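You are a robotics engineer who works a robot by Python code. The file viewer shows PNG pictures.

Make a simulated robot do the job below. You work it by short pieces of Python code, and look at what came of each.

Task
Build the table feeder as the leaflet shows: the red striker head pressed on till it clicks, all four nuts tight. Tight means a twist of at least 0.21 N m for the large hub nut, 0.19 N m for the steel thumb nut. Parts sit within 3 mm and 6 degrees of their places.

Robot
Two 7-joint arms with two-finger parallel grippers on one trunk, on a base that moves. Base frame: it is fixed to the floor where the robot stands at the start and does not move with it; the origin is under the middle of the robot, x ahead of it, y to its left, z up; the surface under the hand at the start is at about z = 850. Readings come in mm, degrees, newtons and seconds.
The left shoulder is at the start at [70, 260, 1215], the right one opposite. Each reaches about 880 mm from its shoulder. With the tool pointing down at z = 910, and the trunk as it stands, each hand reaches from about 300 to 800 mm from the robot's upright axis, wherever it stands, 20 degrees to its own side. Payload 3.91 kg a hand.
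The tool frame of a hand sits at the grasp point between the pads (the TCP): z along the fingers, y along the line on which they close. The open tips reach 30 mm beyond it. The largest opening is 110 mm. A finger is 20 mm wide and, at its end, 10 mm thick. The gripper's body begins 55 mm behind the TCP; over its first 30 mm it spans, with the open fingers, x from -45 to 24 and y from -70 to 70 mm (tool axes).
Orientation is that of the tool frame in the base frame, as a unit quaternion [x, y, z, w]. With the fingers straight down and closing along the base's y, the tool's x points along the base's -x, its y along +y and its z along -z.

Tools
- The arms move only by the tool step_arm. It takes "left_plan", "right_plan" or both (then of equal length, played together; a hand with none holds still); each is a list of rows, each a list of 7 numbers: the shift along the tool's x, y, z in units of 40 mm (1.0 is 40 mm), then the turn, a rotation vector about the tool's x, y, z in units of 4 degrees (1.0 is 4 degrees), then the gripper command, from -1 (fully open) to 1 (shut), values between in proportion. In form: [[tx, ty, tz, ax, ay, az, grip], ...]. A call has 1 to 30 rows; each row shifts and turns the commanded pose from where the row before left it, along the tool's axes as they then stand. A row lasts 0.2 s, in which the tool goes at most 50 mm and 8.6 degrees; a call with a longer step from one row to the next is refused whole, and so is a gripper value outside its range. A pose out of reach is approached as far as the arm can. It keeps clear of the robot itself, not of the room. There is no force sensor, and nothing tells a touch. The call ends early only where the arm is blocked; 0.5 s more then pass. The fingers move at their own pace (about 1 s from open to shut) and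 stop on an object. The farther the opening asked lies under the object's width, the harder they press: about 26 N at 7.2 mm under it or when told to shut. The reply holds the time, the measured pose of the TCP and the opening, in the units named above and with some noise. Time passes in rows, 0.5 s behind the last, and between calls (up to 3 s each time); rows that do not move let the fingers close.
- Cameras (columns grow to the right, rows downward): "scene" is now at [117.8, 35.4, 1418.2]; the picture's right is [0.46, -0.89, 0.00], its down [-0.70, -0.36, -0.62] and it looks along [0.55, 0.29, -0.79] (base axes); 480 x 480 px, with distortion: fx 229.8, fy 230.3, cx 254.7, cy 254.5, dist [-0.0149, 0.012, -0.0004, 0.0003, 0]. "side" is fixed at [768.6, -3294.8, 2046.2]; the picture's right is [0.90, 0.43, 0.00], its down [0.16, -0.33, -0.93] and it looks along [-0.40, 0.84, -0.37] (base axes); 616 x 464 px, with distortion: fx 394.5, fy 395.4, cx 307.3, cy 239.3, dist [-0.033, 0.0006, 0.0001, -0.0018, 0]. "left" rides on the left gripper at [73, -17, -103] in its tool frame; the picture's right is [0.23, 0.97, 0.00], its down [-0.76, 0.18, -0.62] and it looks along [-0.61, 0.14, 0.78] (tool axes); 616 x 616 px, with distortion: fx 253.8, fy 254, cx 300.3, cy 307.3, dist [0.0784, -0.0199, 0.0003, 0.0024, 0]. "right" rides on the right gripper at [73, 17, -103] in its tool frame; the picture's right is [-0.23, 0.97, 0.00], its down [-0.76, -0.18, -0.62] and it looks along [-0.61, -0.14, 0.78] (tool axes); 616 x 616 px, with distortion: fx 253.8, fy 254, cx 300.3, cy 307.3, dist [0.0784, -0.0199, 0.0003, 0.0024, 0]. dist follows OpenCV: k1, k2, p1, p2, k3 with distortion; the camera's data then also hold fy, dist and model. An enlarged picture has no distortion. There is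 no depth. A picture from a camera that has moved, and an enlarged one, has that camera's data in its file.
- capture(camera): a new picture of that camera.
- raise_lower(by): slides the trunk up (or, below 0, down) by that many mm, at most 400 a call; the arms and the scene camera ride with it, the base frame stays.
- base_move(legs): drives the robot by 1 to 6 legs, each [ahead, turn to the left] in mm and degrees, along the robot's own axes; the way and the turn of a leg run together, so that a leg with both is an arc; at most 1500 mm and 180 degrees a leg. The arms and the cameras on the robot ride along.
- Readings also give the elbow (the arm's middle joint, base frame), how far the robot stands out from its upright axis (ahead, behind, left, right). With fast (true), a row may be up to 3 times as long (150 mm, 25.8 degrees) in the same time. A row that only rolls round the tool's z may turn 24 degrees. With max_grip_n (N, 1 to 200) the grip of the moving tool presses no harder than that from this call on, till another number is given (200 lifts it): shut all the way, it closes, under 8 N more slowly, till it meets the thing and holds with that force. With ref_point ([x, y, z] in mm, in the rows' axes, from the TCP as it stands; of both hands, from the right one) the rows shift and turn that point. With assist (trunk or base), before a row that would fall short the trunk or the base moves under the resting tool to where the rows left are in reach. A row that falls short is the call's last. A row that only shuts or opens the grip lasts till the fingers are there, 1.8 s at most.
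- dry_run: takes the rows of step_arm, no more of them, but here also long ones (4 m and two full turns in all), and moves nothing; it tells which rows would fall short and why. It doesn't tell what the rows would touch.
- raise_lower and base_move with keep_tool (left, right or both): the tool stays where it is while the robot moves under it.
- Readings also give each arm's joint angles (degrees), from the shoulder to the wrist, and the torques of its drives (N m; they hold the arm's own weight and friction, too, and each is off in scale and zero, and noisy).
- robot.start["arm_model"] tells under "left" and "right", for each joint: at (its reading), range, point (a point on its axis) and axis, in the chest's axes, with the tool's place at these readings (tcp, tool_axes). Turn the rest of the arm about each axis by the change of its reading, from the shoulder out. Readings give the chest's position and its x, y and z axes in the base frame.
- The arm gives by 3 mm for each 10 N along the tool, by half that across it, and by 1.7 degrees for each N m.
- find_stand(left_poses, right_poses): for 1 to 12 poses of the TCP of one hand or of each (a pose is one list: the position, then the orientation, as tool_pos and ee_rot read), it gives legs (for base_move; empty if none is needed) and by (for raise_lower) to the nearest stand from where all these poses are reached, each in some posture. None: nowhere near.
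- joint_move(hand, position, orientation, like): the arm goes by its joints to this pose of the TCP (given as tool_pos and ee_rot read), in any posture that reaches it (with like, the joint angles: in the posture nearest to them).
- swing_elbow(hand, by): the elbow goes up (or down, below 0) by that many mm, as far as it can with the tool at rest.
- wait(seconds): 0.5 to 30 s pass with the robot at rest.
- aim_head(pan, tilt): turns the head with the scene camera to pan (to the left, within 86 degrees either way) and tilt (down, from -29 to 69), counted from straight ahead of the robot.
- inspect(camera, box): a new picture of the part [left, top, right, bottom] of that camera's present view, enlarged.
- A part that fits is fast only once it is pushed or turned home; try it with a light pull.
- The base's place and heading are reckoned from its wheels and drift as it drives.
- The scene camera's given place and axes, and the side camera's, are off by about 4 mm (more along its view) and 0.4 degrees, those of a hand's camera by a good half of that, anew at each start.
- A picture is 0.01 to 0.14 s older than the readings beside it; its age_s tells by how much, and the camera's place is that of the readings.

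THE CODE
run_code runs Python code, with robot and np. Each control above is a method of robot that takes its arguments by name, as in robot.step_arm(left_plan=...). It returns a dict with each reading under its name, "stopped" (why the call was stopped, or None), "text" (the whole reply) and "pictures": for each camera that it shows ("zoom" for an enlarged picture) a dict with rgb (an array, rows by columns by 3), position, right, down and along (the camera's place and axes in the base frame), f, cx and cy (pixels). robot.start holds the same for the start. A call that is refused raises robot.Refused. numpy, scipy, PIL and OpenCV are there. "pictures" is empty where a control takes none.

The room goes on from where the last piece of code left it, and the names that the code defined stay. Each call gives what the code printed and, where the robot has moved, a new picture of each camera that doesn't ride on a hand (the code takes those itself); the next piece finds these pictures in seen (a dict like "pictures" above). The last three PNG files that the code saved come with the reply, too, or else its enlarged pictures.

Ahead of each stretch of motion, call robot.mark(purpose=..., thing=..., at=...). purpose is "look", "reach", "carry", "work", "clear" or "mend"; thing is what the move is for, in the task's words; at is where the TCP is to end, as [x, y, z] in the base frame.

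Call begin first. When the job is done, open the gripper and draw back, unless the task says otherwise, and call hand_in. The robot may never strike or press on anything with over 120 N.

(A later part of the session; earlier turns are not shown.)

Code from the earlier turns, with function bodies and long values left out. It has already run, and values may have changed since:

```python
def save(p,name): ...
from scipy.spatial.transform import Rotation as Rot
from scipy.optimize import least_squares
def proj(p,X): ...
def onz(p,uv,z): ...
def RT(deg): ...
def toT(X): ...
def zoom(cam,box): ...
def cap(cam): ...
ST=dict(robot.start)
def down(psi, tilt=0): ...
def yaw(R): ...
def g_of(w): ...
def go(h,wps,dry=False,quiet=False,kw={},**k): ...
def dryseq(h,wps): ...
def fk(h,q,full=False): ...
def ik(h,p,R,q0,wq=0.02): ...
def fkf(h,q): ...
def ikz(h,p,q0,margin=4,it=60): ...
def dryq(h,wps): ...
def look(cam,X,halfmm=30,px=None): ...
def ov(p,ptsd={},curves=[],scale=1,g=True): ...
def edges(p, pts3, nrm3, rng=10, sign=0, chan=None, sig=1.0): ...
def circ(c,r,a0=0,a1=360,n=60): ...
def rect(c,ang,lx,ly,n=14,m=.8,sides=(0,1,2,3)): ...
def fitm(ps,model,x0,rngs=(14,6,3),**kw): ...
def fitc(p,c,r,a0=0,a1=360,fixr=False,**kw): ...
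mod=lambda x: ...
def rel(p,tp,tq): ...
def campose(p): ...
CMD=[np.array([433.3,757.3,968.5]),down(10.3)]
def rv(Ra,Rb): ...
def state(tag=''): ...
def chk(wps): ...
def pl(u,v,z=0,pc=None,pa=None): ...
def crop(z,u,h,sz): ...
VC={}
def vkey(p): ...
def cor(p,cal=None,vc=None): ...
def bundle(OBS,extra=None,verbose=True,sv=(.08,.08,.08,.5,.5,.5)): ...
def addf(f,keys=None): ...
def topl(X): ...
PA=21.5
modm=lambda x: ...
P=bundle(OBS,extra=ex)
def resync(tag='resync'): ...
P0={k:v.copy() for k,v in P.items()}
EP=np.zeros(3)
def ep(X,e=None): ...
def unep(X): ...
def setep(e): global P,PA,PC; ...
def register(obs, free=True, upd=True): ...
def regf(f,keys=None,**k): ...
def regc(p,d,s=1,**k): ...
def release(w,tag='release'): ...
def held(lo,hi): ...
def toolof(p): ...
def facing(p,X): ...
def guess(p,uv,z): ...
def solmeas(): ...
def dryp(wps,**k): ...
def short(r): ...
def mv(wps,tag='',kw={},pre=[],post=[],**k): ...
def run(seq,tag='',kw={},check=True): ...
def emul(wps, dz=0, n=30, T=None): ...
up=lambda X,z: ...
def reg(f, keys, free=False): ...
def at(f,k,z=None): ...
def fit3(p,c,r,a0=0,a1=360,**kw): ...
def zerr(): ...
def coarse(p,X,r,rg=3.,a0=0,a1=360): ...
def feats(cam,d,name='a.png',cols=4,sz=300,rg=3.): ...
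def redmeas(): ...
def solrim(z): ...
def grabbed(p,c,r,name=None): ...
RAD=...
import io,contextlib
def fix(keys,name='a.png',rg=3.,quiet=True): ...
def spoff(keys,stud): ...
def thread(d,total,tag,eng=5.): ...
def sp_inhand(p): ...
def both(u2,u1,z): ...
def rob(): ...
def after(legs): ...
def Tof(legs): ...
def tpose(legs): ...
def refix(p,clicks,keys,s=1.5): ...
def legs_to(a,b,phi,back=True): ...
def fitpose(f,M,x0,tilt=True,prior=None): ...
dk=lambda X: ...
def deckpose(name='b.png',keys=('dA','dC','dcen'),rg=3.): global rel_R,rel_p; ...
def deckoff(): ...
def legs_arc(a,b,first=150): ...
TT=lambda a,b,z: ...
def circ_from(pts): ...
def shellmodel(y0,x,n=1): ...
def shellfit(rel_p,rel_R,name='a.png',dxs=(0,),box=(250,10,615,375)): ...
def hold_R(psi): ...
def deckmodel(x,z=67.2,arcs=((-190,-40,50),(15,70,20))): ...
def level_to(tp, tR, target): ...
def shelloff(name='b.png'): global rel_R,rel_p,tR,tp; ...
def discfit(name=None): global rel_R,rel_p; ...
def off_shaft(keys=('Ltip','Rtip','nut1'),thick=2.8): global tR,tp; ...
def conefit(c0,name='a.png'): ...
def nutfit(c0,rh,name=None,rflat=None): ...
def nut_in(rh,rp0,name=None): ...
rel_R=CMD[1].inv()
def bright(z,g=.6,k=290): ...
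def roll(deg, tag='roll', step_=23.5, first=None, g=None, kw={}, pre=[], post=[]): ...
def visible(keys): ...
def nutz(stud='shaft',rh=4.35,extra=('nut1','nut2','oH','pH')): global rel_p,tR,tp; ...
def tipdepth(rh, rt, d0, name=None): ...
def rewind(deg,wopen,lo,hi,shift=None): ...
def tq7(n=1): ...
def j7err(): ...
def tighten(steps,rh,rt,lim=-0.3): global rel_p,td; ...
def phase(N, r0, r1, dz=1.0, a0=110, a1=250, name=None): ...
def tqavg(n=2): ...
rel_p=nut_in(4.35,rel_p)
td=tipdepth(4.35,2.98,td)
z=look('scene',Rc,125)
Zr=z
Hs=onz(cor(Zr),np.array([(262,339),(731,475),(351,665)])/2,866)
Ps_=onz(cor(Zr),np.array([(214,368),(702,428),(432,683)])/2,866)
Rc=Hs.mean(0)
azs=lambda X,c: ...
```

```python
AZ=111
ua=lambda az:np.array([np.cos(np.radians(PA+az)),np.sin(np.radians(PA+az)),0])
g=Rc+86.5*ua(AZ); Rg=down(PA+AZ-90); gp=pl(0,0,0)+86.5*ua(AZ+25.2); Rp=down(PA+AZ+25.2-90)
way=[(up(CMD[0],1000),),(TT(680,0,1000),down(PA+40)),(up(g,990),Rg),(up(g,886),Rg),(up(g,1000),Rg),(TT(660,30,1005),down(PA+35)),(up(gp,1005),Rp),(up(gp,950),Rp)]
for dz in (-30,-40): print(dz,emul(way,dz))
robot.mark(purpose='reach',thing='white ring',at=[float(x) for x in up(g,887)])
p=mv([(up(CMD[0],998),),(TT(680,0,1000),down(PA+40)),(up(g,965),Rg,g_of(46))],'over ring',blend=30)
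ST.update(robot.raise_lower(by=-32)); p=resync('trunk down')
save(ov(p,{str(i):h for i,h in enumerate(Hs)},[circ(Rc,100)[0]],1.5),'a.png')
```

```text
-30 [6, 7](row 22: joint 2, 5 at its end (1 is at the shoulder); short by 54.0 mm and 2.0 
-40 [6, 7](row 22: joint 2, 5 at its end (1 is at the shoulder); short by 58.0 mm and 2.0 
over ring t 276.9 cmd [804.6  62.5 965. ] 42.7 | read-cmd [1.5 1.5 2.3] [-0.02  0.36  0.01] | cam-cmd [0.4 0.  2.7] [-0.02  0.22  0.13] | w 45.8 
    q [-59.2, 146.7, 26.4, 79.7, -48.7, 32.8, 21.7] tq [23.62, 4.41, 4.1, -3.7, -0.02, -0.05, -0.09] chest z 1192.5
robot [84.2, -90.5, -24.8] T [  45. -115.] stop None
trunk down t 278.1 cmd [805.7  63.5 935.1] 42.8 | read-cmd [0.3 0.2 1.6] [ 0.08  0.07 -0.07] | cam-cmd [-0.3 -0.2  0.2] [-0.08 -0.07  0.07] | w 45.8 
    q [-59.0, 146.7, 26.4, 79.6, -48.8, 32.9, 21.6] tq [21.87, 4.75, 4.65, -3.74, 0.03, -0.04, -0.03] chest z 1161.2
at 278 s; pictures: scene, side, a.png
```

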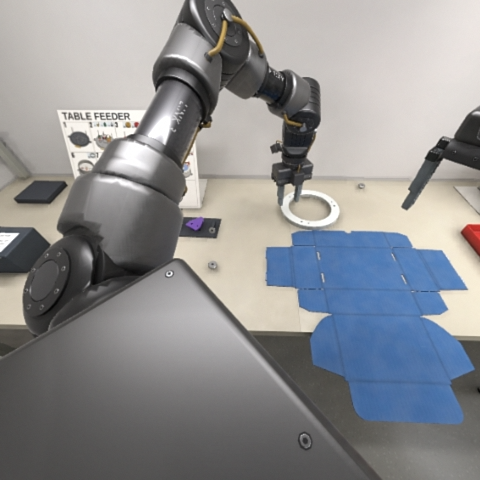

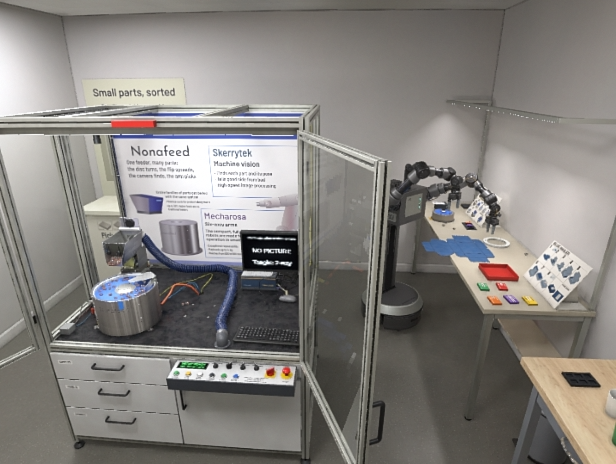

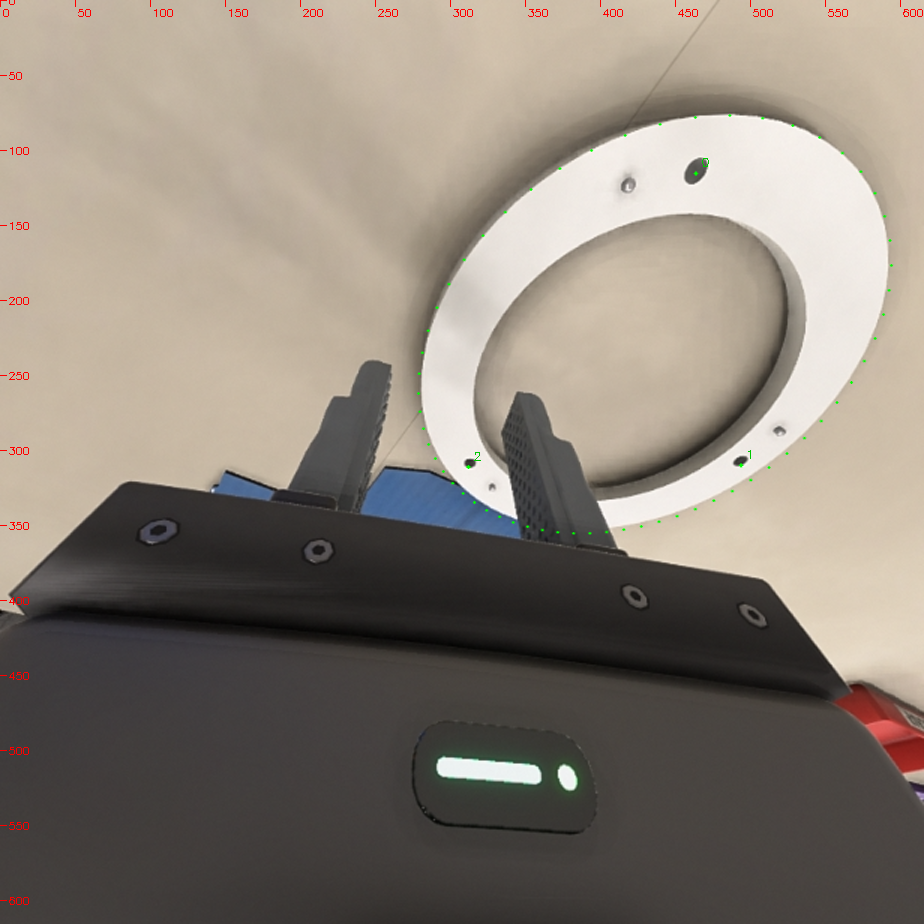

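```python
RM={'h0':86*np.array([np.cos(np.radians(60)),np.sin(np.radians(60)),0]),'h1':86*np.array([np.cos(np.radians(-60)),np.sin(np.radians(-60)),0]),'h2':np.array([-86.,0,0])}
f=feats('left',{'h%d'%i:(Hs[i],3.6) for i in range(3)},rg=4,name='b.png')
Rp_,RR_=fitpose(f,RM,[*Rc,PA-25.2,0,0],tilt=False)
zz=zoom('left',(260,40,615,395)); y0=yaw(CMD[1])
for r0 in (99.3,72):
    x,e=fitm(zz,lambda x:circ(Rp_,x[0],y0-170,y0+100,90),[r0],rngs=(8,4,2)); print('r',x,e)
    if r0>90: RRO=x[0]
    else: RRI=x[0]
x,e=fitm(zz,lambda x:circ(up(Rp_,x[0]),RRO,y0+10,y0+60,40),[851],rngs=(6,3,2)); print('outer foot',x,e); zf=x[0]
x,e=fitm(zz,lambda x:circ(up(Rp_,x[0]),RRI,y0-160,y0-60,40),[855],rngs=(8,3,2)); print('inner foot',x,e); zi=x[0]
save(ov(zz,{},[circ(Rp_,RRO)[0],circ(Rp_,RRI)[0],circ(up(Rp_,zf),RRO,y0,y0+70,15)[0],circ(up(Rp_,zi),RRI,y0-170,y0-50,20)[0]],1.7,False),'a.png')
```

```text
h0 [910.71  71.04 866.  ] d [0.22 0.41] r 3.50 (0.03, 60) score 3.18
h1 [902.08 -75.08 866.  ] d [0.47 2.95] r 3.49 (0.01, 60) score 3.71
h2 [779.89   5.51 866.  ] d [2.34 1.37] r 3.48 (0.02, 60) score 3.89
pose [864.53  -1.73 863.    -3.39  -0.    -0.  ] res [ 0.1 -0.  -0.1 -0.1  0.   0.2 -0.  -0. ]
r [99.969] (0.5, 85)
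r [73.932] (0.47, 86)
outer foot [861.972] (0.25, 40)
inner foot [851.704] (0.01, 40)
at 278 s; pictures: b.png, a.png
```

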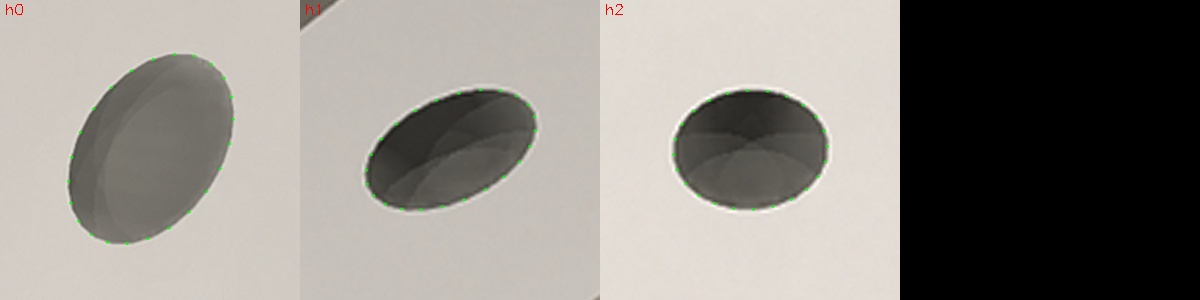

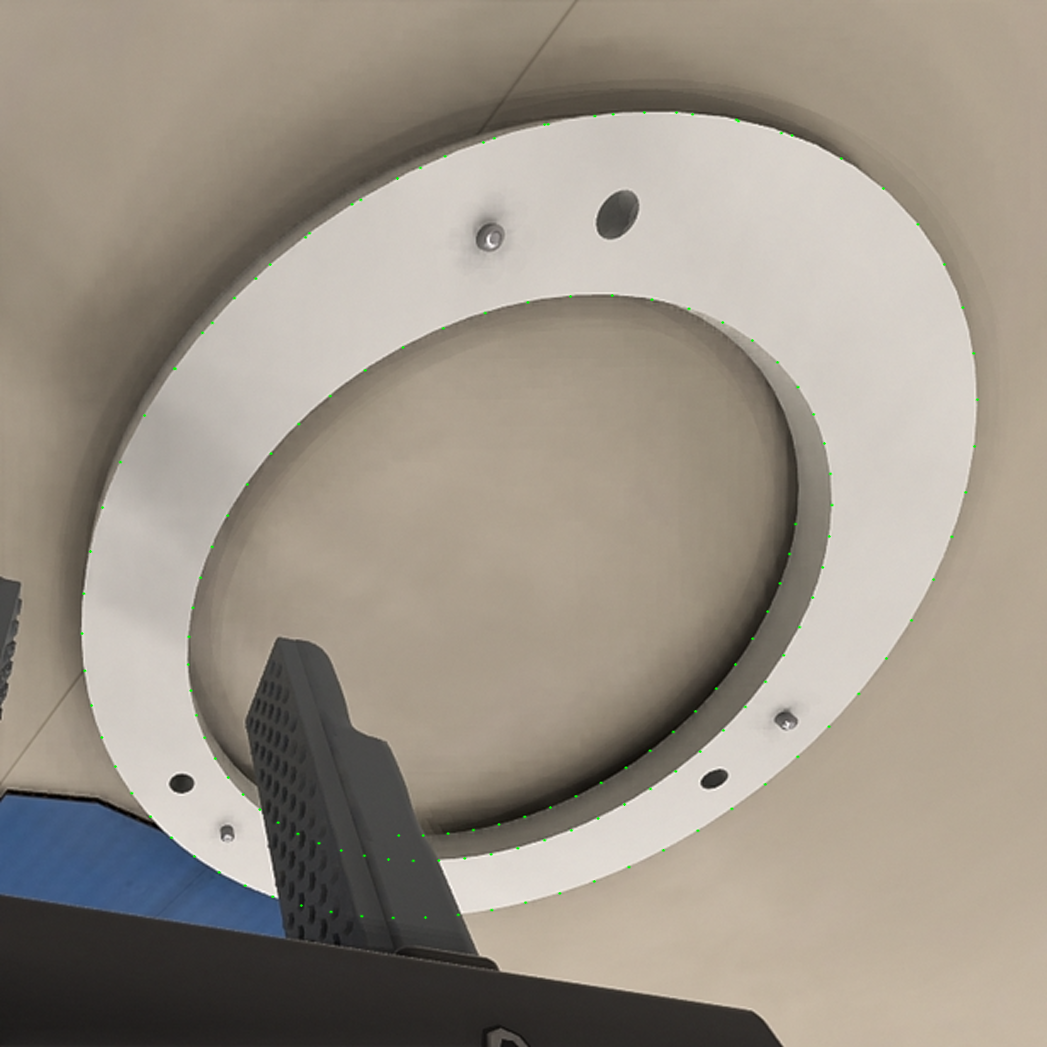

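```python
tp,tR=toolof(zz); ya=np.radians(yaw(tR)+90)
g=up(Rp_,863-9.7+30)+86.66*np.array([np.cos(ya),np.sin(ya),0])-(tp-CMD[0])-[0,0,.6]
p=mv([(up(g,900),None,g_of(42)),(g,None,g_of(40))],'ring down',v=20,blend=10)
def ringfit(name=None,keys=('h0','h1')):
    global rel_p,rel_R,tp,tR
    zz=zoom('left',(250,10,615,375)); tp,tR=toolof(zz); y0=yaw(tR); c0=tp+tR.apply(rel_p); R0=tR*rel_R
    b=io.StringIO()
    with contextlib.redirect_stdout(b): f=feats('left',{k:(c0+R0.apply(RM[k]),3.55) for k in keys},rg=3,name=None)
    pc=cor(zz); x=np.r_[c0,R0.as_euler('zyx',degrees=True)[0],0,0]; ax=R0.apply([0,0,1.]); x[4:]=np.degrees([-ax[1],ax[0]])
    Rof=lambda x:Rot.from_rotvec(np.radians([x[4],x[5],0]))*Rot.from_euler('z',x[3],degrees=True)
    def model(x):
        A=[circ([0,0,0],RRO,y0-170,y0-90,30),circ([0,0,0],RRO,y0-10,y0+70,30),circ([0,0,0],RRI,y0-180,y0+60,70)]
        R=Rot.from_rotvec(np.radians([x[4],x[5],0])); return x[:3]+R.apply(np.vstack([a[0] for a in A])),R.apply(np.vstack([a[1] for a in A]))
    hol=lambda x:np.concatenate([(proj(cor(f[k][0]),x[:3]+Rof(x).apply(RM[k]))[0]-f[k][1])*zz['f']/f[k][0]['f'] for k in keys])*6
    x=least_squares(lambda y:np.r_[hol(y),(y[2:]-x[2:])*[3,.01,10,10]],x).x
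    for rg in (6,3,2):
        e,n,ok=edges(zz,*model(x),rg)
        s=least_squares(lambda x:np.r_[((proj(pc,model(x)[0])-e)*n).sum(1)[ok],hol(x)],x,loss='soft_l1',f_scale=.7); x=s.x
    R=Rof(x); rel_p,rel_R=tR.inv().apply(x[:3]-tp),tR.inv()*R
    print('ring',np.round(x,2),'n',ok.sum(),'res',round(float(np.median(np.abs(s.fun[:-2*len(keys)]))),2),np.round(s.fun[-2*len(keys):]/6,2),'in tool',np.round(rel_p,2),'axis',np.round(np.degrees(rel_R.apply([0,0,1.])[:2]),2))
    if name: save(ov(zz,{k:x[:3]+R.apply(RM[k]) for k in RM},[model(x)[0]],1.5,False),name)
    return x[:3],R
tp,tR=toolof(p); rel_p,rel_R=tR.inv().apply(Rp_-tp),tR.inv()*RR_
ringfit('a.png')
```

```text
ring down t 279.9 cmd [805.9  62.  882.5] 42.8 | read-cmd [ 0.2 -0.3  0.7] [ 0.25 -0.35  0.04] | cam-cmd [-0.2  0.2  0.6] [ 0.24 -0.36  0.15] | w 39.9 
    q [-65.2, 146.6, 27.1, 78.9, -45.0, 28.5, 23.2] tq [23.39, 3.51, 3.97, -3.86, -0.22, 0.06, -0.08] chest z 1161.1
ring [865.15  -0.51 864.15  -3.37  -0.    -0.09] n 83 res 0.23 [-0.03 -0.28 -0.24 -0.16] in tool [ 0.82 86.39 18.87] axis [ 0.08 -0.12]
at 280 s; pictures: scene, side, a.png
```

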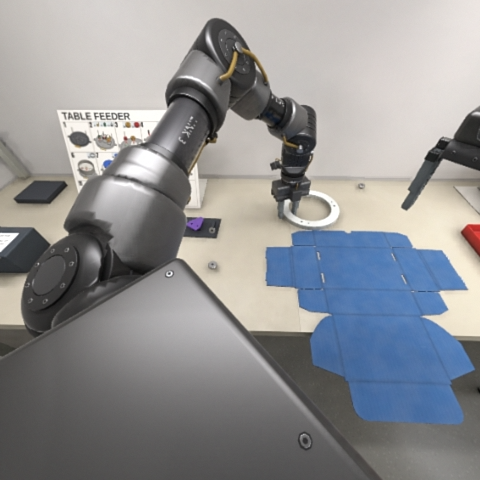

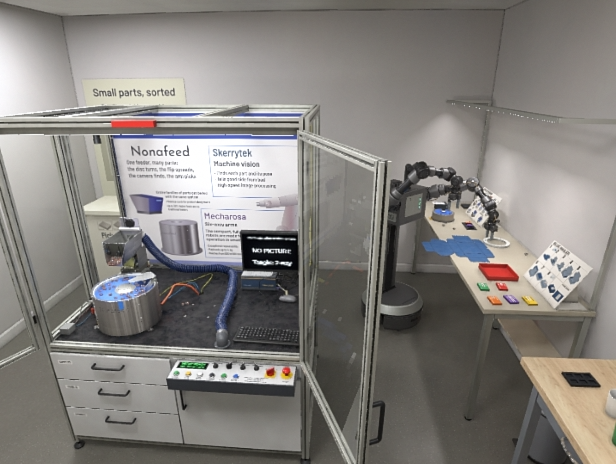

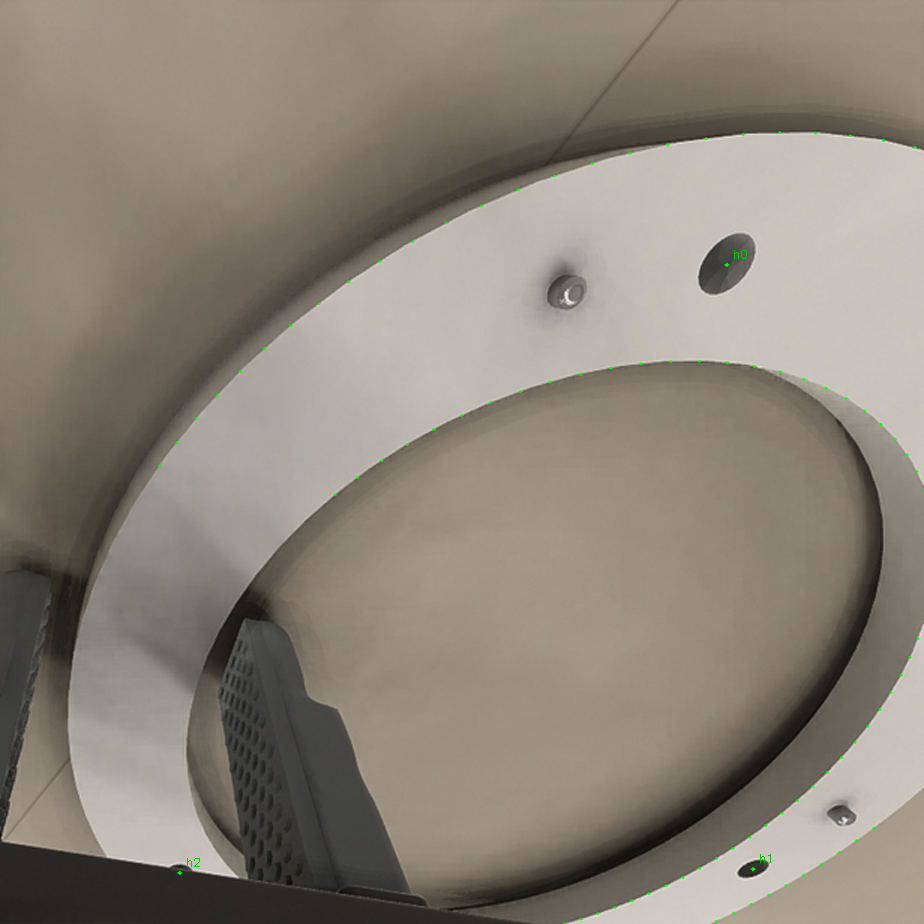

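```python
p=mv([],'ring grip',post=[1.0]); held(23,29)
ringfit()
gp=pl(0,0,0)+86.5*ua(AZ+25.2)
robot.mark(purpose='carry',thing='white ring',at=[float(x) for x in up(gp,952)])
ST.update(robot.raise_lower(by=75)); p=resync('trunk up')
c,R=ringfit('a.png')
Rdes=Rot.from_euler('z',PA,degrees=True)*rel_R.inv(); hov=pl(0,0,100+15+9)-Rdes.apply(rel_p); print(topl(hov),yaw(Rdes)-PA)
wps=[(up(CMD[0],1000)+RT(PA)@np.array([-30,40,0]),),(TT(640,100,1008),down(PA+38)),(up(hov,1008),Rdes),(hov,Rdes)]
print(emul(wps+[(hov-[0,0,42],)]))
```

```text
ring grip t 280.6 cmd [805.9  62.  882.5] 42.8 | read-cmd [ 0.4 -0.1  0.8] [ 0.25 -0.35  0.04] | cam-cmd [0.1 0.4 0.7] [ 0.24 -0.34  0.15] | w 25.6 
    q [-65.2, 146.6, 27.1, 78.8, -45.0, 28.6, 23.2] tq [23.29, 4.22, 4.12, -2.99, -0.03, 0.03, -0.12] chest z 1161.2
ring [865.22  -0.58 863.92  -3.35   0.01  -0.07] n 83 res 0.24 [-0.02 -0.31 -0.2  -0.18] in tool [ 0.48 86.46 19.18] axis [ 0.08 -0.1 ]
robot [84.2, -90.5, -24.8] T [  45. -115.] stop None
trunk up t 282.1 cmd [806.5  63.1 957.2] 42.8 | read-cmd [0.  0.2 0.9] [ 0.01  0.06 -0.02] | cam-cmd [-0.  -0.2  0.9] [-0.01 -0.06  0.02] | w 25.5 
    q [-65.4, 146.6, 27.1, 78.4, -45.2, 29.1, 22.9] tq [25.38, 3.81, 4.92, -4.19, -0.04, 0.04, -0.08] chest z 1236.1
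ring [865.52  -0.14 938.18  -3.43   0.13   0.33] n 80 res 0.23 [-0.02 -0.26 -0.21 -0.22] in tool [ 0.5  86.53 19.3 ] axis [ 0.07 -0.15]
[-62.877  59.382 143.519] 46.29053854724819
ok
at 282 s; pictures: scene, side, a.png
```

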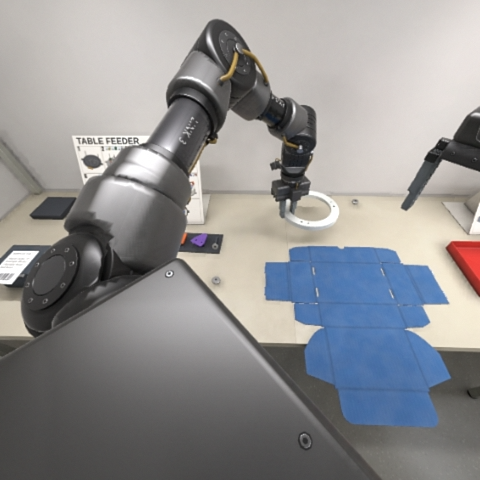

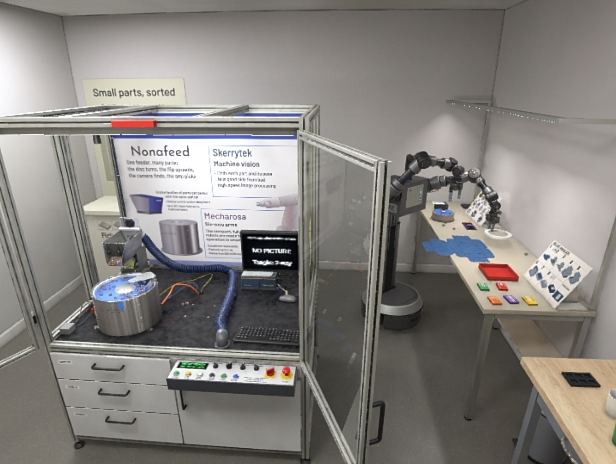

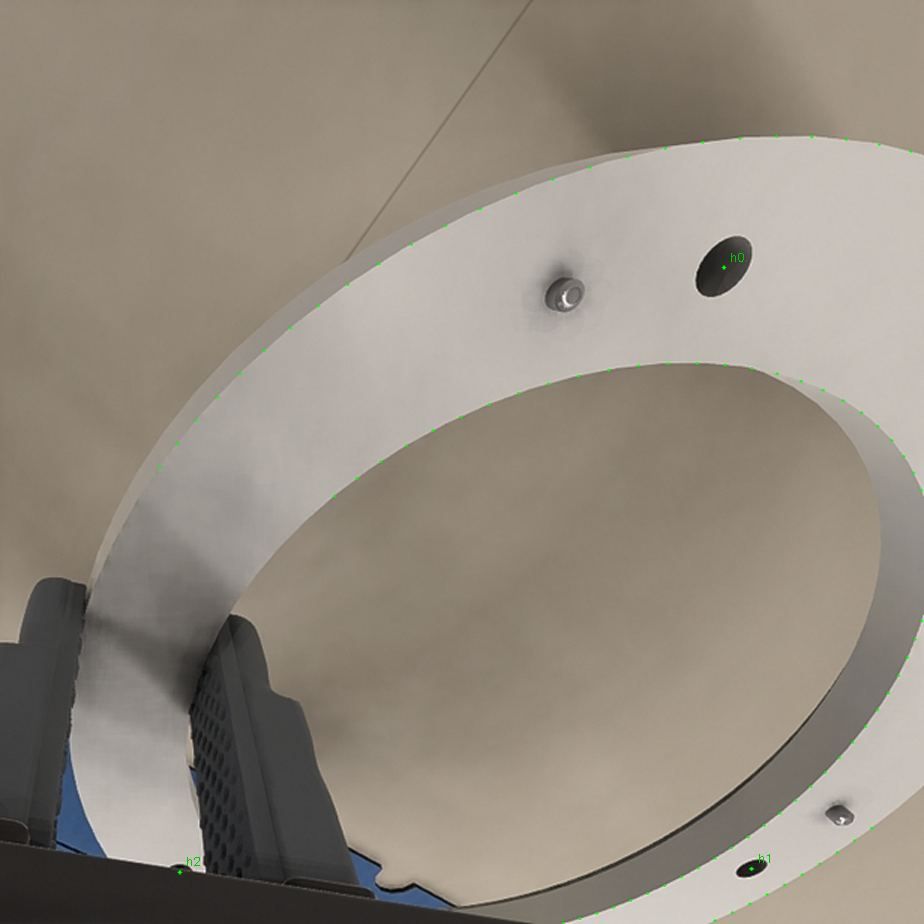

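```python
zz=zoom('left',(250,10,615,375)); y0=yaw(CMD[1])
x,e=fitm(zz,lambda x:circ(up(c,x[0]),RRO,y0+15,y0+60,40),[c[2]-15],rngs=(3,2)); print('outer height',c[2]-x[0],e)
p=mv(wps,'ring carry',v=38,blend=30)
save(ov(p,{k:P[k] for k in ['shaft','nut1','nut2','Ltip','Rtip','Ftip','Lscrew','Rscrew','oH','pH']},[],1.5),'b.png')
c,R=ringfit('a.png')
```

```text
outer height 16.3141008683765 (0.01, 40)
ring carry t 286.9 cmd [298.7 477.3 994.2] 68.0 | read-cmd [ 2.  -1.1 -5.6] [-0.66  0.08 -0.16] | cam-cmd [ 0.8 -0.9 -4.5] [-0.52  0.06 -0.26] | w 25.6 
    q [42.1, 145.1, -106.5, 126.9, -31.8, 7.9, -17.8] tq [-9.26, 12.18, 3.99, -1.2, 0.1, 0.09, -0.05] chest z 1235.9
ring [379.73 444.1  970.35  21.5   -0.5    0.15] n 84 res 0.23 [-0.03 -0.17 -0.27 -0.16] in tool [ 0.71 86.48 19.29] axis [ 0.08 -0.06]
at 287 s; pictures: scene, side, b.png, a.png
```

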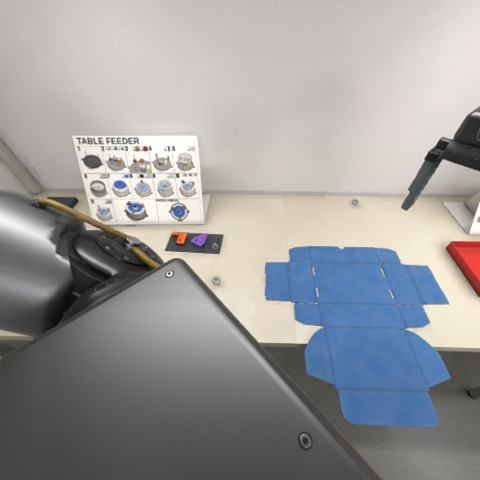

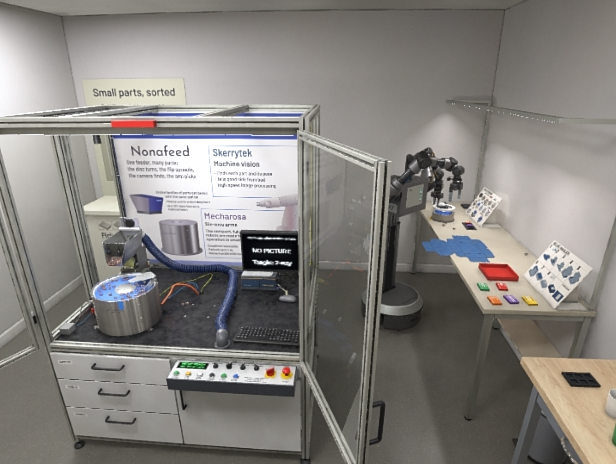

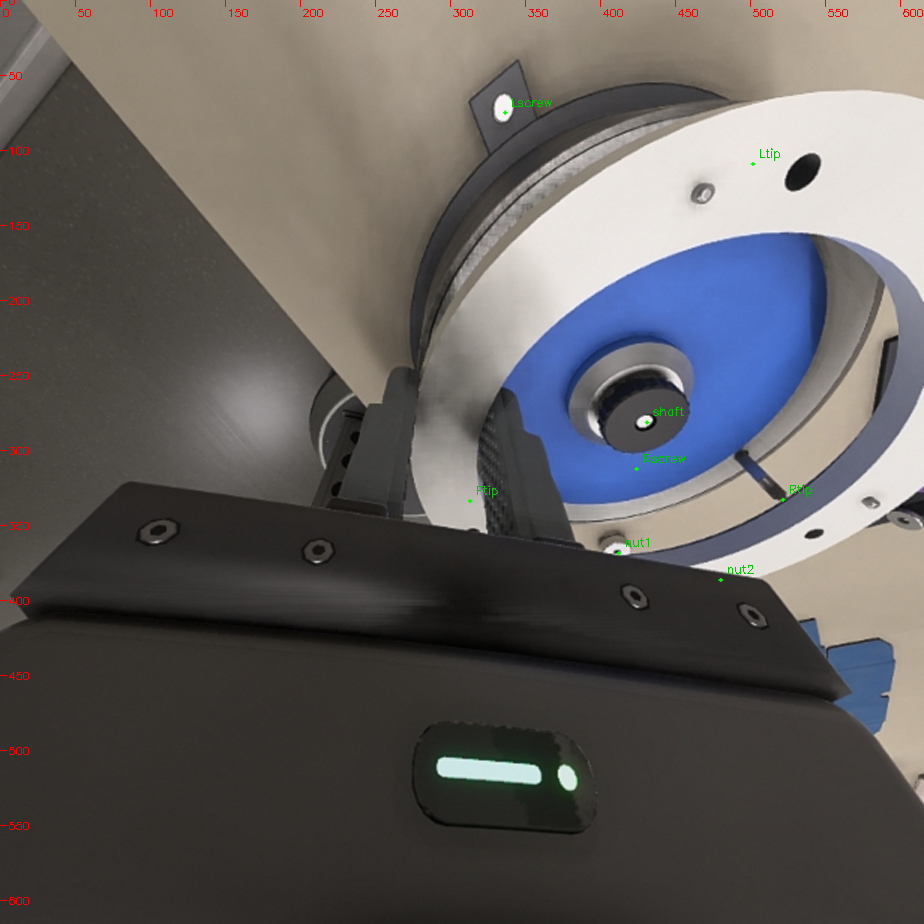

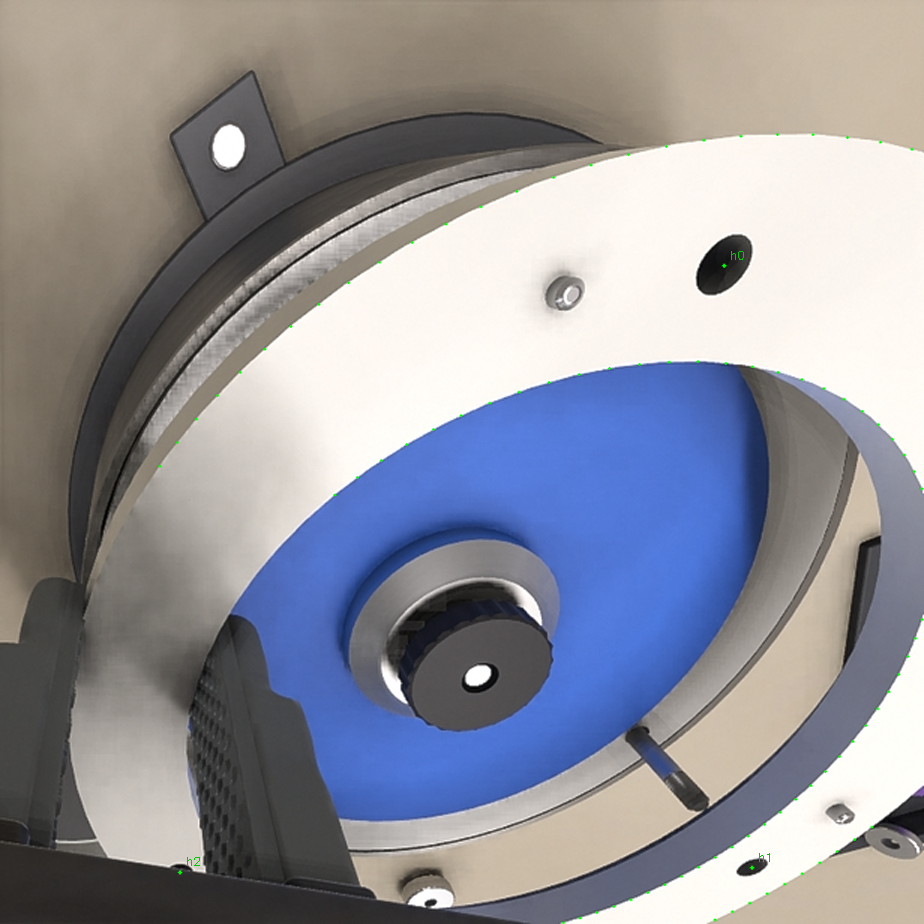

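```python
RH=16.3
def ringoff(keys=('Rtip','Lscrew','nut1','shaft'),name='a.png'):
    f=feats('left',{k:(P[k],)+RAD[k] for k in keys},name=name,rg=3.5); reg(f,list(keys))
    c,R=ringfit()
    ds=[P[s]-(c+R.apply(RM[k]-[0,0,RH])) for s,k in (('Ltip','h0'),('Rtip','h1'),('Ftip','h2'))]
    for s,d in zip('LRF',ds): print(s,np.round(d@RT(PA),2))
    dy=PA-R.as_euler('zyx',degrees=True)[0]; print('dyaw',round(dy,2),'tilt',np.round(np.degrees(R.apply([0,0,1.])@RT(PA))[:2],2))
    return np.mean(ds,0),c,R
d,c,R=ringoff()
```

```text
Rtip [445.86 393.25 950.67] d [-0.74  1.2 ] r 1.98 (0.28, 37) score 2.14
Lscrew [335.25 556.21 857.39] d [-0.41  1.37] r 4.02 (0.36, 60) score 3.74
nut1 [416.14 241.05 863.26] d [-1.23  1.38] r 3.28 (0.0, 58) score 4.07
shaft [378.84 446.28 947.5 ] d [-0.86  0.46] r 2.98 (0.12, 60) score 4.30
view [-0.11  0.03  0.09  0.76 -1.14 -0.23] res [2.5 1.  0.5 4.6]
ring [380.51 443.05 970.13  21.58  -0.6    0.17] n 84 res 0.23 [-0.03 -0.21 -0.33 -0.16] in tool [ 0.7  86.47 19.29] axis [ 0.07 -0.06]
L [-0.49  2.89 -2.24]
R [-0.2   2.88 -3.52]
F [-0.35  2.63 -3.73]
dyaw 0.11 tilt [0.38 0.49]
at 287 s; pictures: a.png
```

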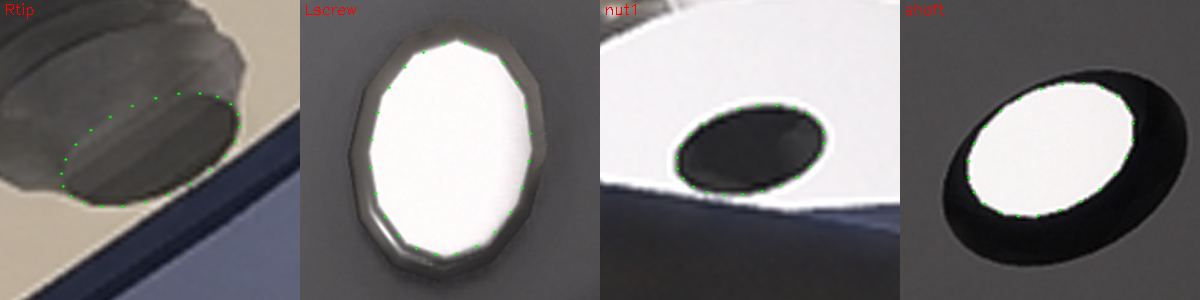

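```python
KEYS=('Rtip','Lscrew','nut1')
d,c,R=ringoff(KEYS,None)
def move_to_pose(c,R,c_des,R_des):
    Q=R_des*R.inv(); tp_new=c_des+Q.apply(tp-c); return CMD[0]+(tp_new-tp),Q*CMD[1]
g,Rn=move_to_pose(c,R,pl(0,0.5,100+RH+1.6),Rot.from_euler('z',PA,degrees=True))
p=mv([(g,Rn)],'ring hover',v=3)
d,c,R=ringoff(KEYS)
```

```text
Rtip [446.58 392.45 950.67] d [-0.02  0.4 ] r 1.98 (0.31, 34) score 2.19
Lscrew [335.77 554.85 857.39] d [0.1  0.01] r 4.01 (0.45, 60) score 3.78
nut1 [417.26 239.62 863.26] d [-0.11 -0.06] r 3.29 (0.03, 56) score 4.05
view [-0.02 -0.03  0.11  0.51 -1.39 -0.03] res [0.3 0.  0.7]
ring [380.29 442.87 970.38  21.61  -0.5    0.11] n 84 res 0.23 [-0.03 -0.18 -0.3  -0.18] in tool [ 0.7  86.46 19.28] axis [ 0.06 -0.06]
L [-0.2   2.94 -2.65]
R [ 0.01  2.93 -3.75]
F [-0.1   2.74 -3.84]
dyaw 0.08 tilt [0.29 0.42]
ring hover t 287.9 cmd [297.3 480.  992.5] 68.1 | read-cmd [ 0.1 -1.1 -5.4] [-0.59 -0.25 -0.34] | cam-cmd [-0.5 -2.3 -3.9] [-0.69 -0.36 -0.33] | w 25.6 
    q [42.7, 145.4, -107.3, 126.9, -31.4, 7.0, -18.5] tq [-9.08, 11.85, 3.91, -1.11, 0.07, -0.01, -0.04] chest z 1235.9
Rtip [445.27 394.21 950.67] d [-1.33  2.16] r 1.98 (0.51, 37) score 1.13
Lscrew [335.01 555.09 857.39] d [-0.66  0.25] r 4.02 (0.3, 60) score 3.71
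nut1 [416.35 238.17 863.26] d [-1.03 -1.5 ] r 3.53 (0.41, 38) score 1.24
view [ 0.53 -0.14  0.11  0.26 -1.62  1.18] res [1.7 0.3 3. ]
ring [377.53 444.22 971.01  21.62   0.37  -0.52] n 84 res 0.24 [-0.03 -0.17 -0.3  -0.17] in tool [ 0.66 86.47 19.27] axis [ 0.07 -0.05]
L [ 1.62  0.49 -4.71]
R [ 1.82  0.48 -4.31]
F [ 1.71  0.31 -3.12]
dyaw 0.08 tilt [-0.62 -0.15]
at 288 s; pictures: scene, side, a.png
```

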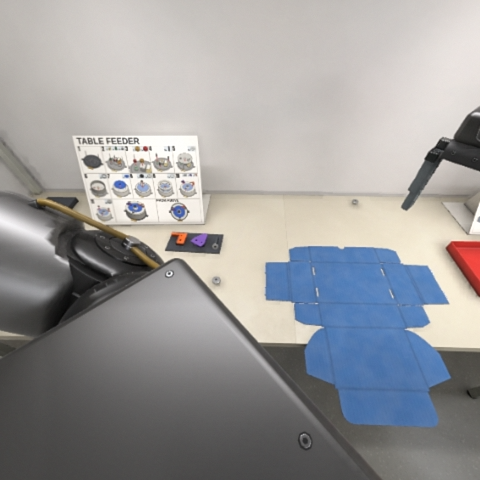

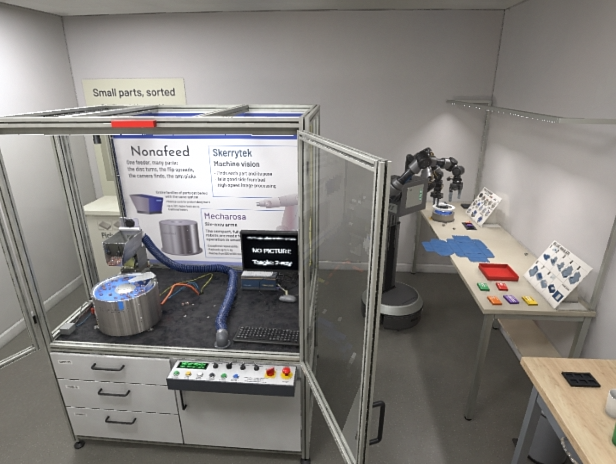

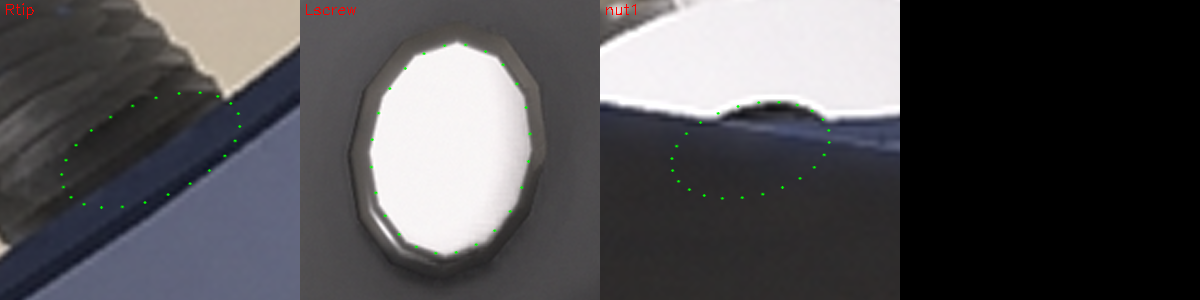

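```python
P0['shaft']=unep(up(pl(0.16,-0.40),P['shaft'][2])); setep(EP.copy())
VC.pop(vkey(cap('left')),None)
KEYS=('shaft','Lscrew')
d,c,R=ringoff(KEYS)
z=look('left',P['Rtip']-[0,0,10],22)
ed=[np.array([P['Rtip']+3*s*np.cross([0,0,1],(P['Rtip']-cor(z)['position'])*[1,1,0])/np.linalg.norm((P['Rtip']-cor(z)['position'])[:2])-[0,0,h] for h in np.arange(1,33,2)]) for s in (1,-1)]
save(ov(z,{},ed,1.6,False),'b.png')
```

```text
shaft [378.88 445.13 947.5 ] d [-0.53  0.09] r 2.98 (0.24, 60) score 4.31
Lscrew [335.   555.09 857.39] d [-0.66  0.25] r 4.02 (0.28, 60) score 3.75
view [-0.   -0.01 -0.02  0.64 -0.22 -0.22] res [0.  0.1]
ring [377.8  445.26 969.68  21.49  -0.16  -0.39] n 84 res 0.23 [-0.03 -0.21 -0.32 -0.16] in tool [ 0.7  86.47 19.28] axis [ 0.07 -0.05]
L [ 0.89 -0.15 -2.56]
R [ 1.44 -0.16 -3.32]
F [ 1.16 -0.62 -2.26]
dyaw 0.21 tilt [-0.3   0.29]
at 288 s; pictures: a.png, b.png
```

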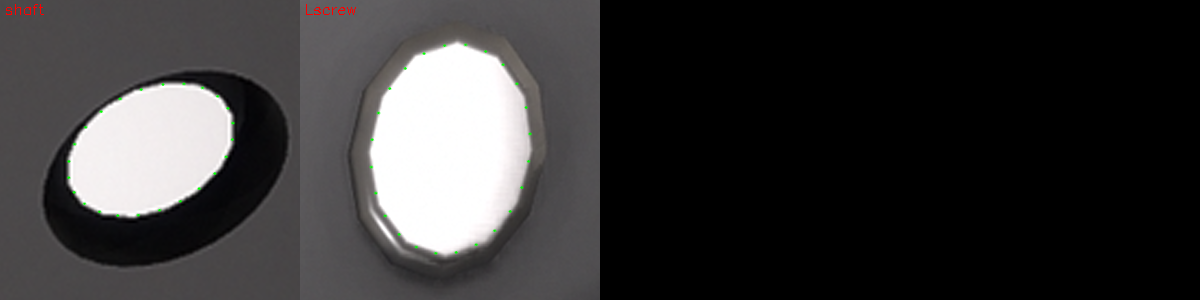

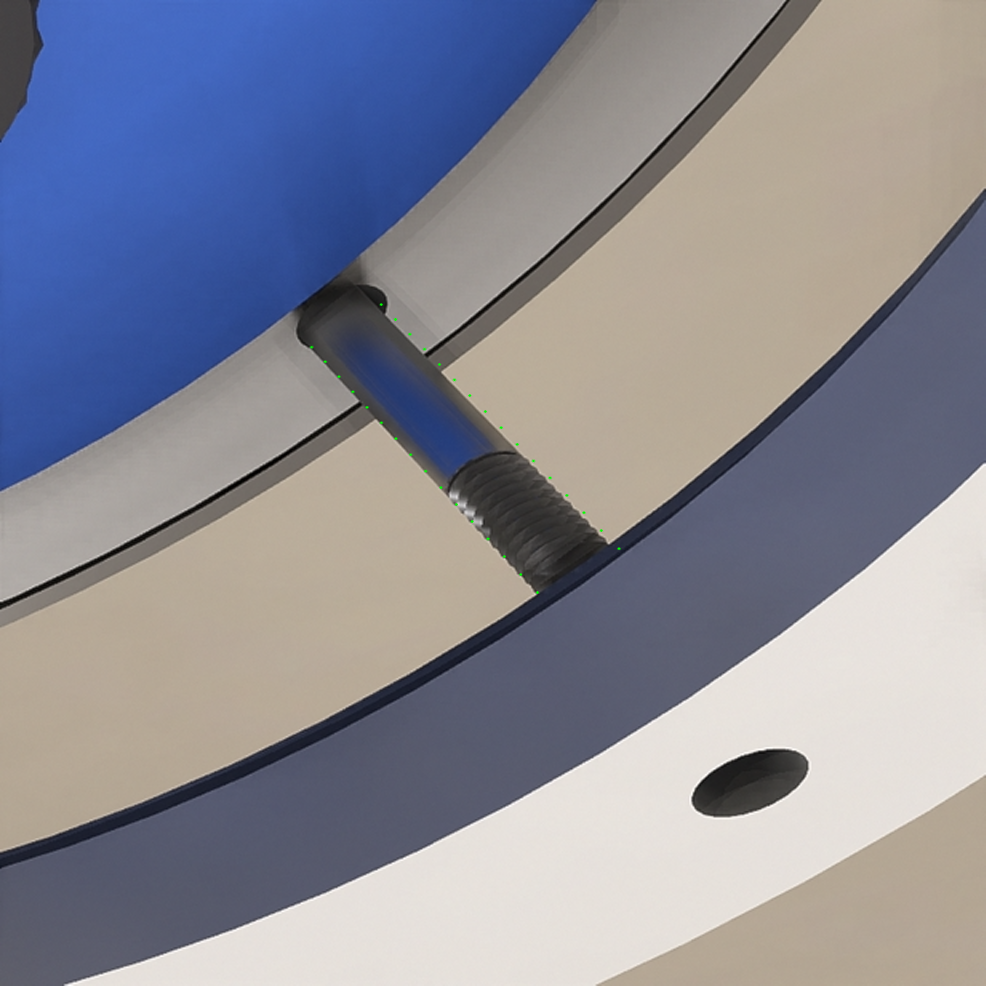

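```python
p=mv([(CMD[0]+RT(PA)@np.array([1.0,-0.1,-1.4]),Rot.from_euler('z',.1,degrees=True)*CMD[1])],'ring hover',v=3)
d,c,R=ringoff(KEYS,None)
if np.linalg.norm(d[:2])<0.9:
    p=mv([(CMD[0]+d*[.7,.7,1]+[0,0,-4.0],)],'ring start',v=3); d,c,R=ringoff(KEYS,None); print(zerr())
save(p['rgb'],'a.png')
```

```text
ring hover t 288.6 cmd [298.3 480.2 991.1] 68.2 | read-cmd [-0.4 -1.3 -6.1] [-0.36 -0.38  0.07] | cam-cmd [-0.7 -3.  -5.9] [-0.24 -0.46  0.13] | w 25.5 
    q [42.8, 145.2, -107.5, 127.0, -31.4, 6.4, -17.8] tq [-9.16, 12.14, 3.72, -0.85, 0.17, 0.04, -0.04] chest z 1235.9
shaft [378.53 445.78 947.5 ] d [-0.88  0.73] r 2.98 (0.23, 60) score 4.28
Lscrew [335.18 554.99 857.39] d [-0.49  0.15] r 4.00 (0.45, 60) score 3.76
view [-0.    0.    0.03  0.45 -0.17  0.78] res [0.1 0.1]
ring [378.78 445.93 967.16  22.1    0.31  -0.48] n 84 res 0.22 [-0.03 -0.24 -0.32 -0.16] in tool [ 0.71 86.46 19.29] axis [ 0.05 -0.05]
L [ 0.47 -0.98 -0.74]
R [-0.59 -0.99 -0.48]
F [-0.07 -0.07  0.66]
dyaw -0.41 tilt [-0.56 -0.1 ]
ring start t 289.4 cmd [298.4 479.8 986.9] 68.2 | read-cmd [ 0.5 -0.8 -5.1] [-0.39 -0.54  0.07] | cam-cmd [ 1.1 -2.1 -3.4] [-0.44 -0.66 -0.02] | w 25.6 
    q [43.2, 144.9, -107.8, 126.9, -31.2, 6.1, -18.1] tq [-9.05, 12.22, 3.82, -1.11, 0.19, 0.06, -0.08] chest z 1236.0
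shaft [380.31 445.63 947.5 ] d [0.9  0.58] r 2.98 (0.22, 60) score 4.32
Lscrew [336.88 555.24 857.39] d [1.21 0.4 ] r 4.01 (0.28, 60) score 3.77
view [-0.01  0.02  0.06 -1.09 -0.41  0.34] res [0.1 0.2]
ring [379.13 445.88 965.41  21.95  -0.01  -0.72] n 83 res 0.23 [-0.03 -0.2  -0.25 -0.16] in tool [ 0.68 86.51 19.28] axis [ 0.13 -0.14]
L [-0.07 -0.58  1.42]
R [-0.72 -0.59  0.7 ]
F [-0.41 -0.02  2.55]
dyaw -0.25 tilt [-0.66  0.27]
-4.234845013411018
at 289 s; pictures: scene, side, a.png
```

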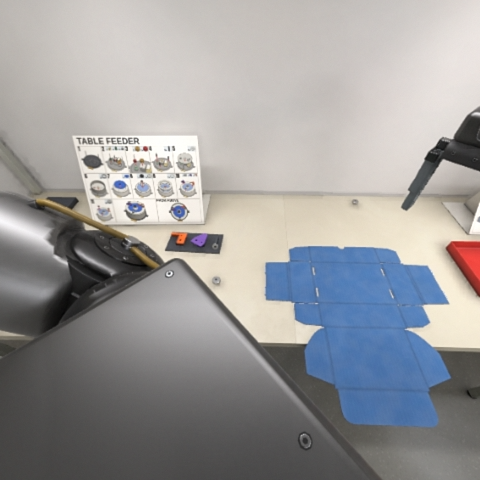

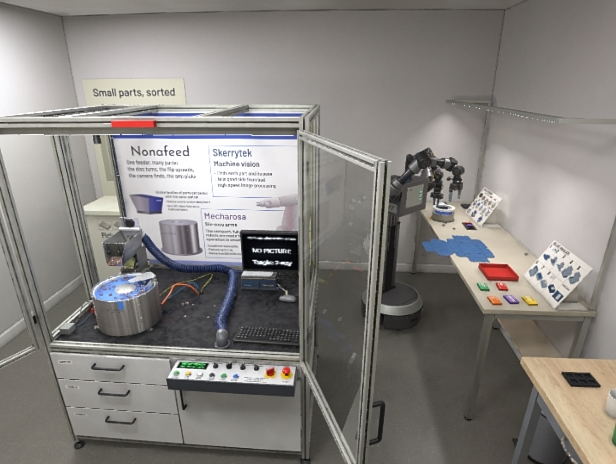

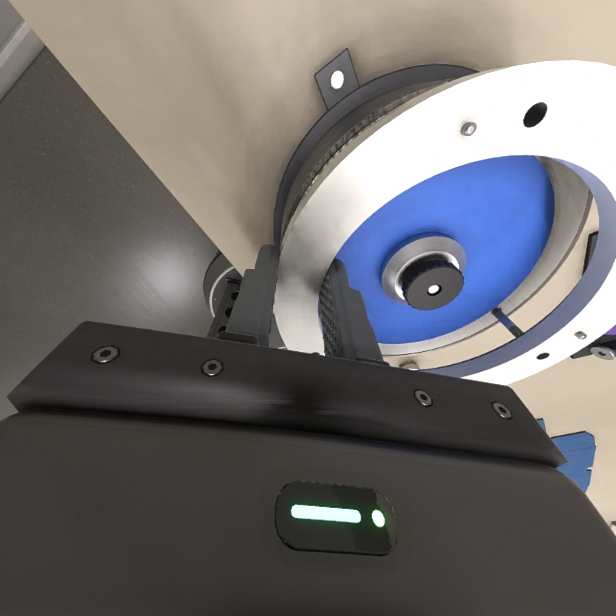

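```python
g,Rn=move_to_pose(c,R,pl(0,0,topl(c)[2]-4.0),Rot.from_euler('z',PA,degrees=True))
p=mv([(g,Rn)],'ring deeper',v=2.5); d,c,R=ringoff(KEYS,None); print(zerr())
z=look('left',P['Ltip'],14); save(bright(z),'a.png')
```

```text
ring deeper t 290.1 cmd [298.7 479.6 983.9] 67.9 | read-cmd [-0.  -1.7 -5.6] [-0.57 -0.4   0.23] | cam-cmd [-1.2 -0.8 -3.9] [-0.44 -0.35  0.14] | w 25.5 
    q [42.9, 143.9, -107.9, 126.7, -31.6, 5.8, -17.6] tq [-9.09, 12.55, 3.3, -1.03, 0.03, 0.03, -0.11] chest z 1235.9
shaft [378.34 446.76 947.5 ] d [-1.07  1.71] r 2.98 (0.13, 60) score 4.32
Lscrew [334.69 556.64 857.39] d [-0.98  1.79] r 4.01 (0.44, 60) score 3.65
view [-0.03  0.01  0.03  1.05 -1.75 -0.  ] res [0.2 0.1]
ring [378.97 445.44 960.17  21.83   0.     0.31] n 83 res 0.23 [-0.03 -0.18 -0.32 -0.13] in tool [ 0.69 86.48 19.24] axis [ 0.13 -0.12]
L [ 0.36 -0.26  6.86]
R [ 0.   -0.27  7.17]
F [0.18 0.05 6.37]
dyaw -0.14 tilt [ 0.29 -0.12]
-4.760250287909571
at 290 s; pictures: scene, side, a.png
```

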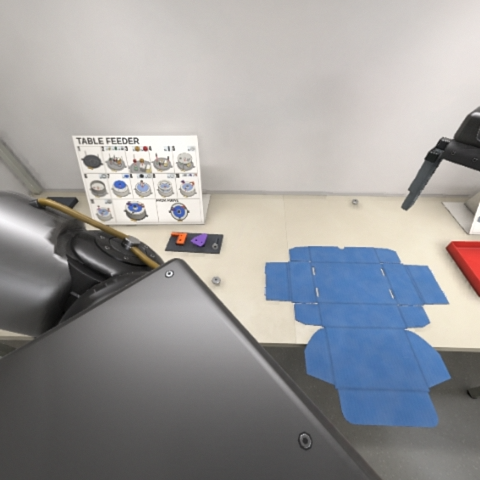

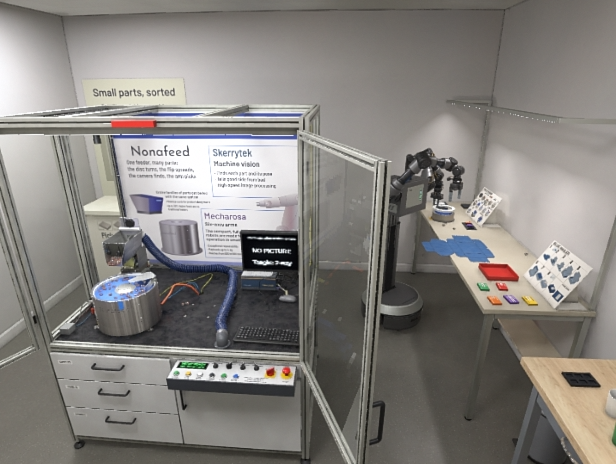

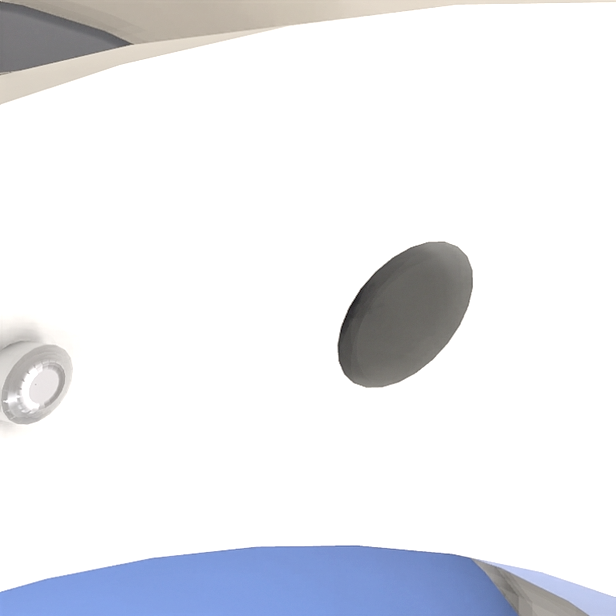

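```python
p=mv([(CMD[0]-[0,0,25.8],)],'ring down',v=7); print(zerr())
d,c,R=ringoff(('shaft','Lscrew','Ltip'),'a.png'); print('ring top',topl(c))
save(p['rgb'],'b.png')
```

```text
ring down t 291.4 cmd [298.7 479.6 958.1] 67.9 | read-cmd [-0.2 -1.7 -4.8] [-0.41 -0.43  0.07] | cam-cmd [ 0.2 -1.2 -4.7] [-0.53 -0.49  0.05] | w 25.6 
    q [45.9, 140.9, -111.7, 125.4, -30.6, 2.7, -18.3] tq [-9.81, 11.3, 3.63, -1.01, -0.28, 0.01, 0.09] chest z 1236.0
-4.765681625630691
shaft [379.25 446.3  947.5 ] d [-0.16  1.25] r 2.98 (0.22, 60) score 4.06
Lscrew [335.75 555.66 857.39] d [0.08 0.81] r 4.01 (0.46, 60) score 3.69
Ltip [391.42 531.3  950.67] d [-0.11  0.84] r 1.98 (0.48, 56) score 2.58
view [-0.02 -0.03  0.02 -0.17 -0.8   0.37] res [0.5 0.2 0.3]
ring [379.15 445.85 934.2   21.72  -0.11   0.15] n 82 res 0.22 [-0.03 -0.19 -0.24 -0.16] in tool [ 0.69 86.51 19.26] axis [ 0.16 -0.11]
L [-0.13 -0.45 32.96]
R [-0.2  -0.45 32.84]
F [-0.16 -0.39 32.48]
dyaw -0.03 tilt [0.19 0.05]
ring top [ 0.216  0.446 83.537]
at 291 s; pictures: scene, side, a.png, b.png
```

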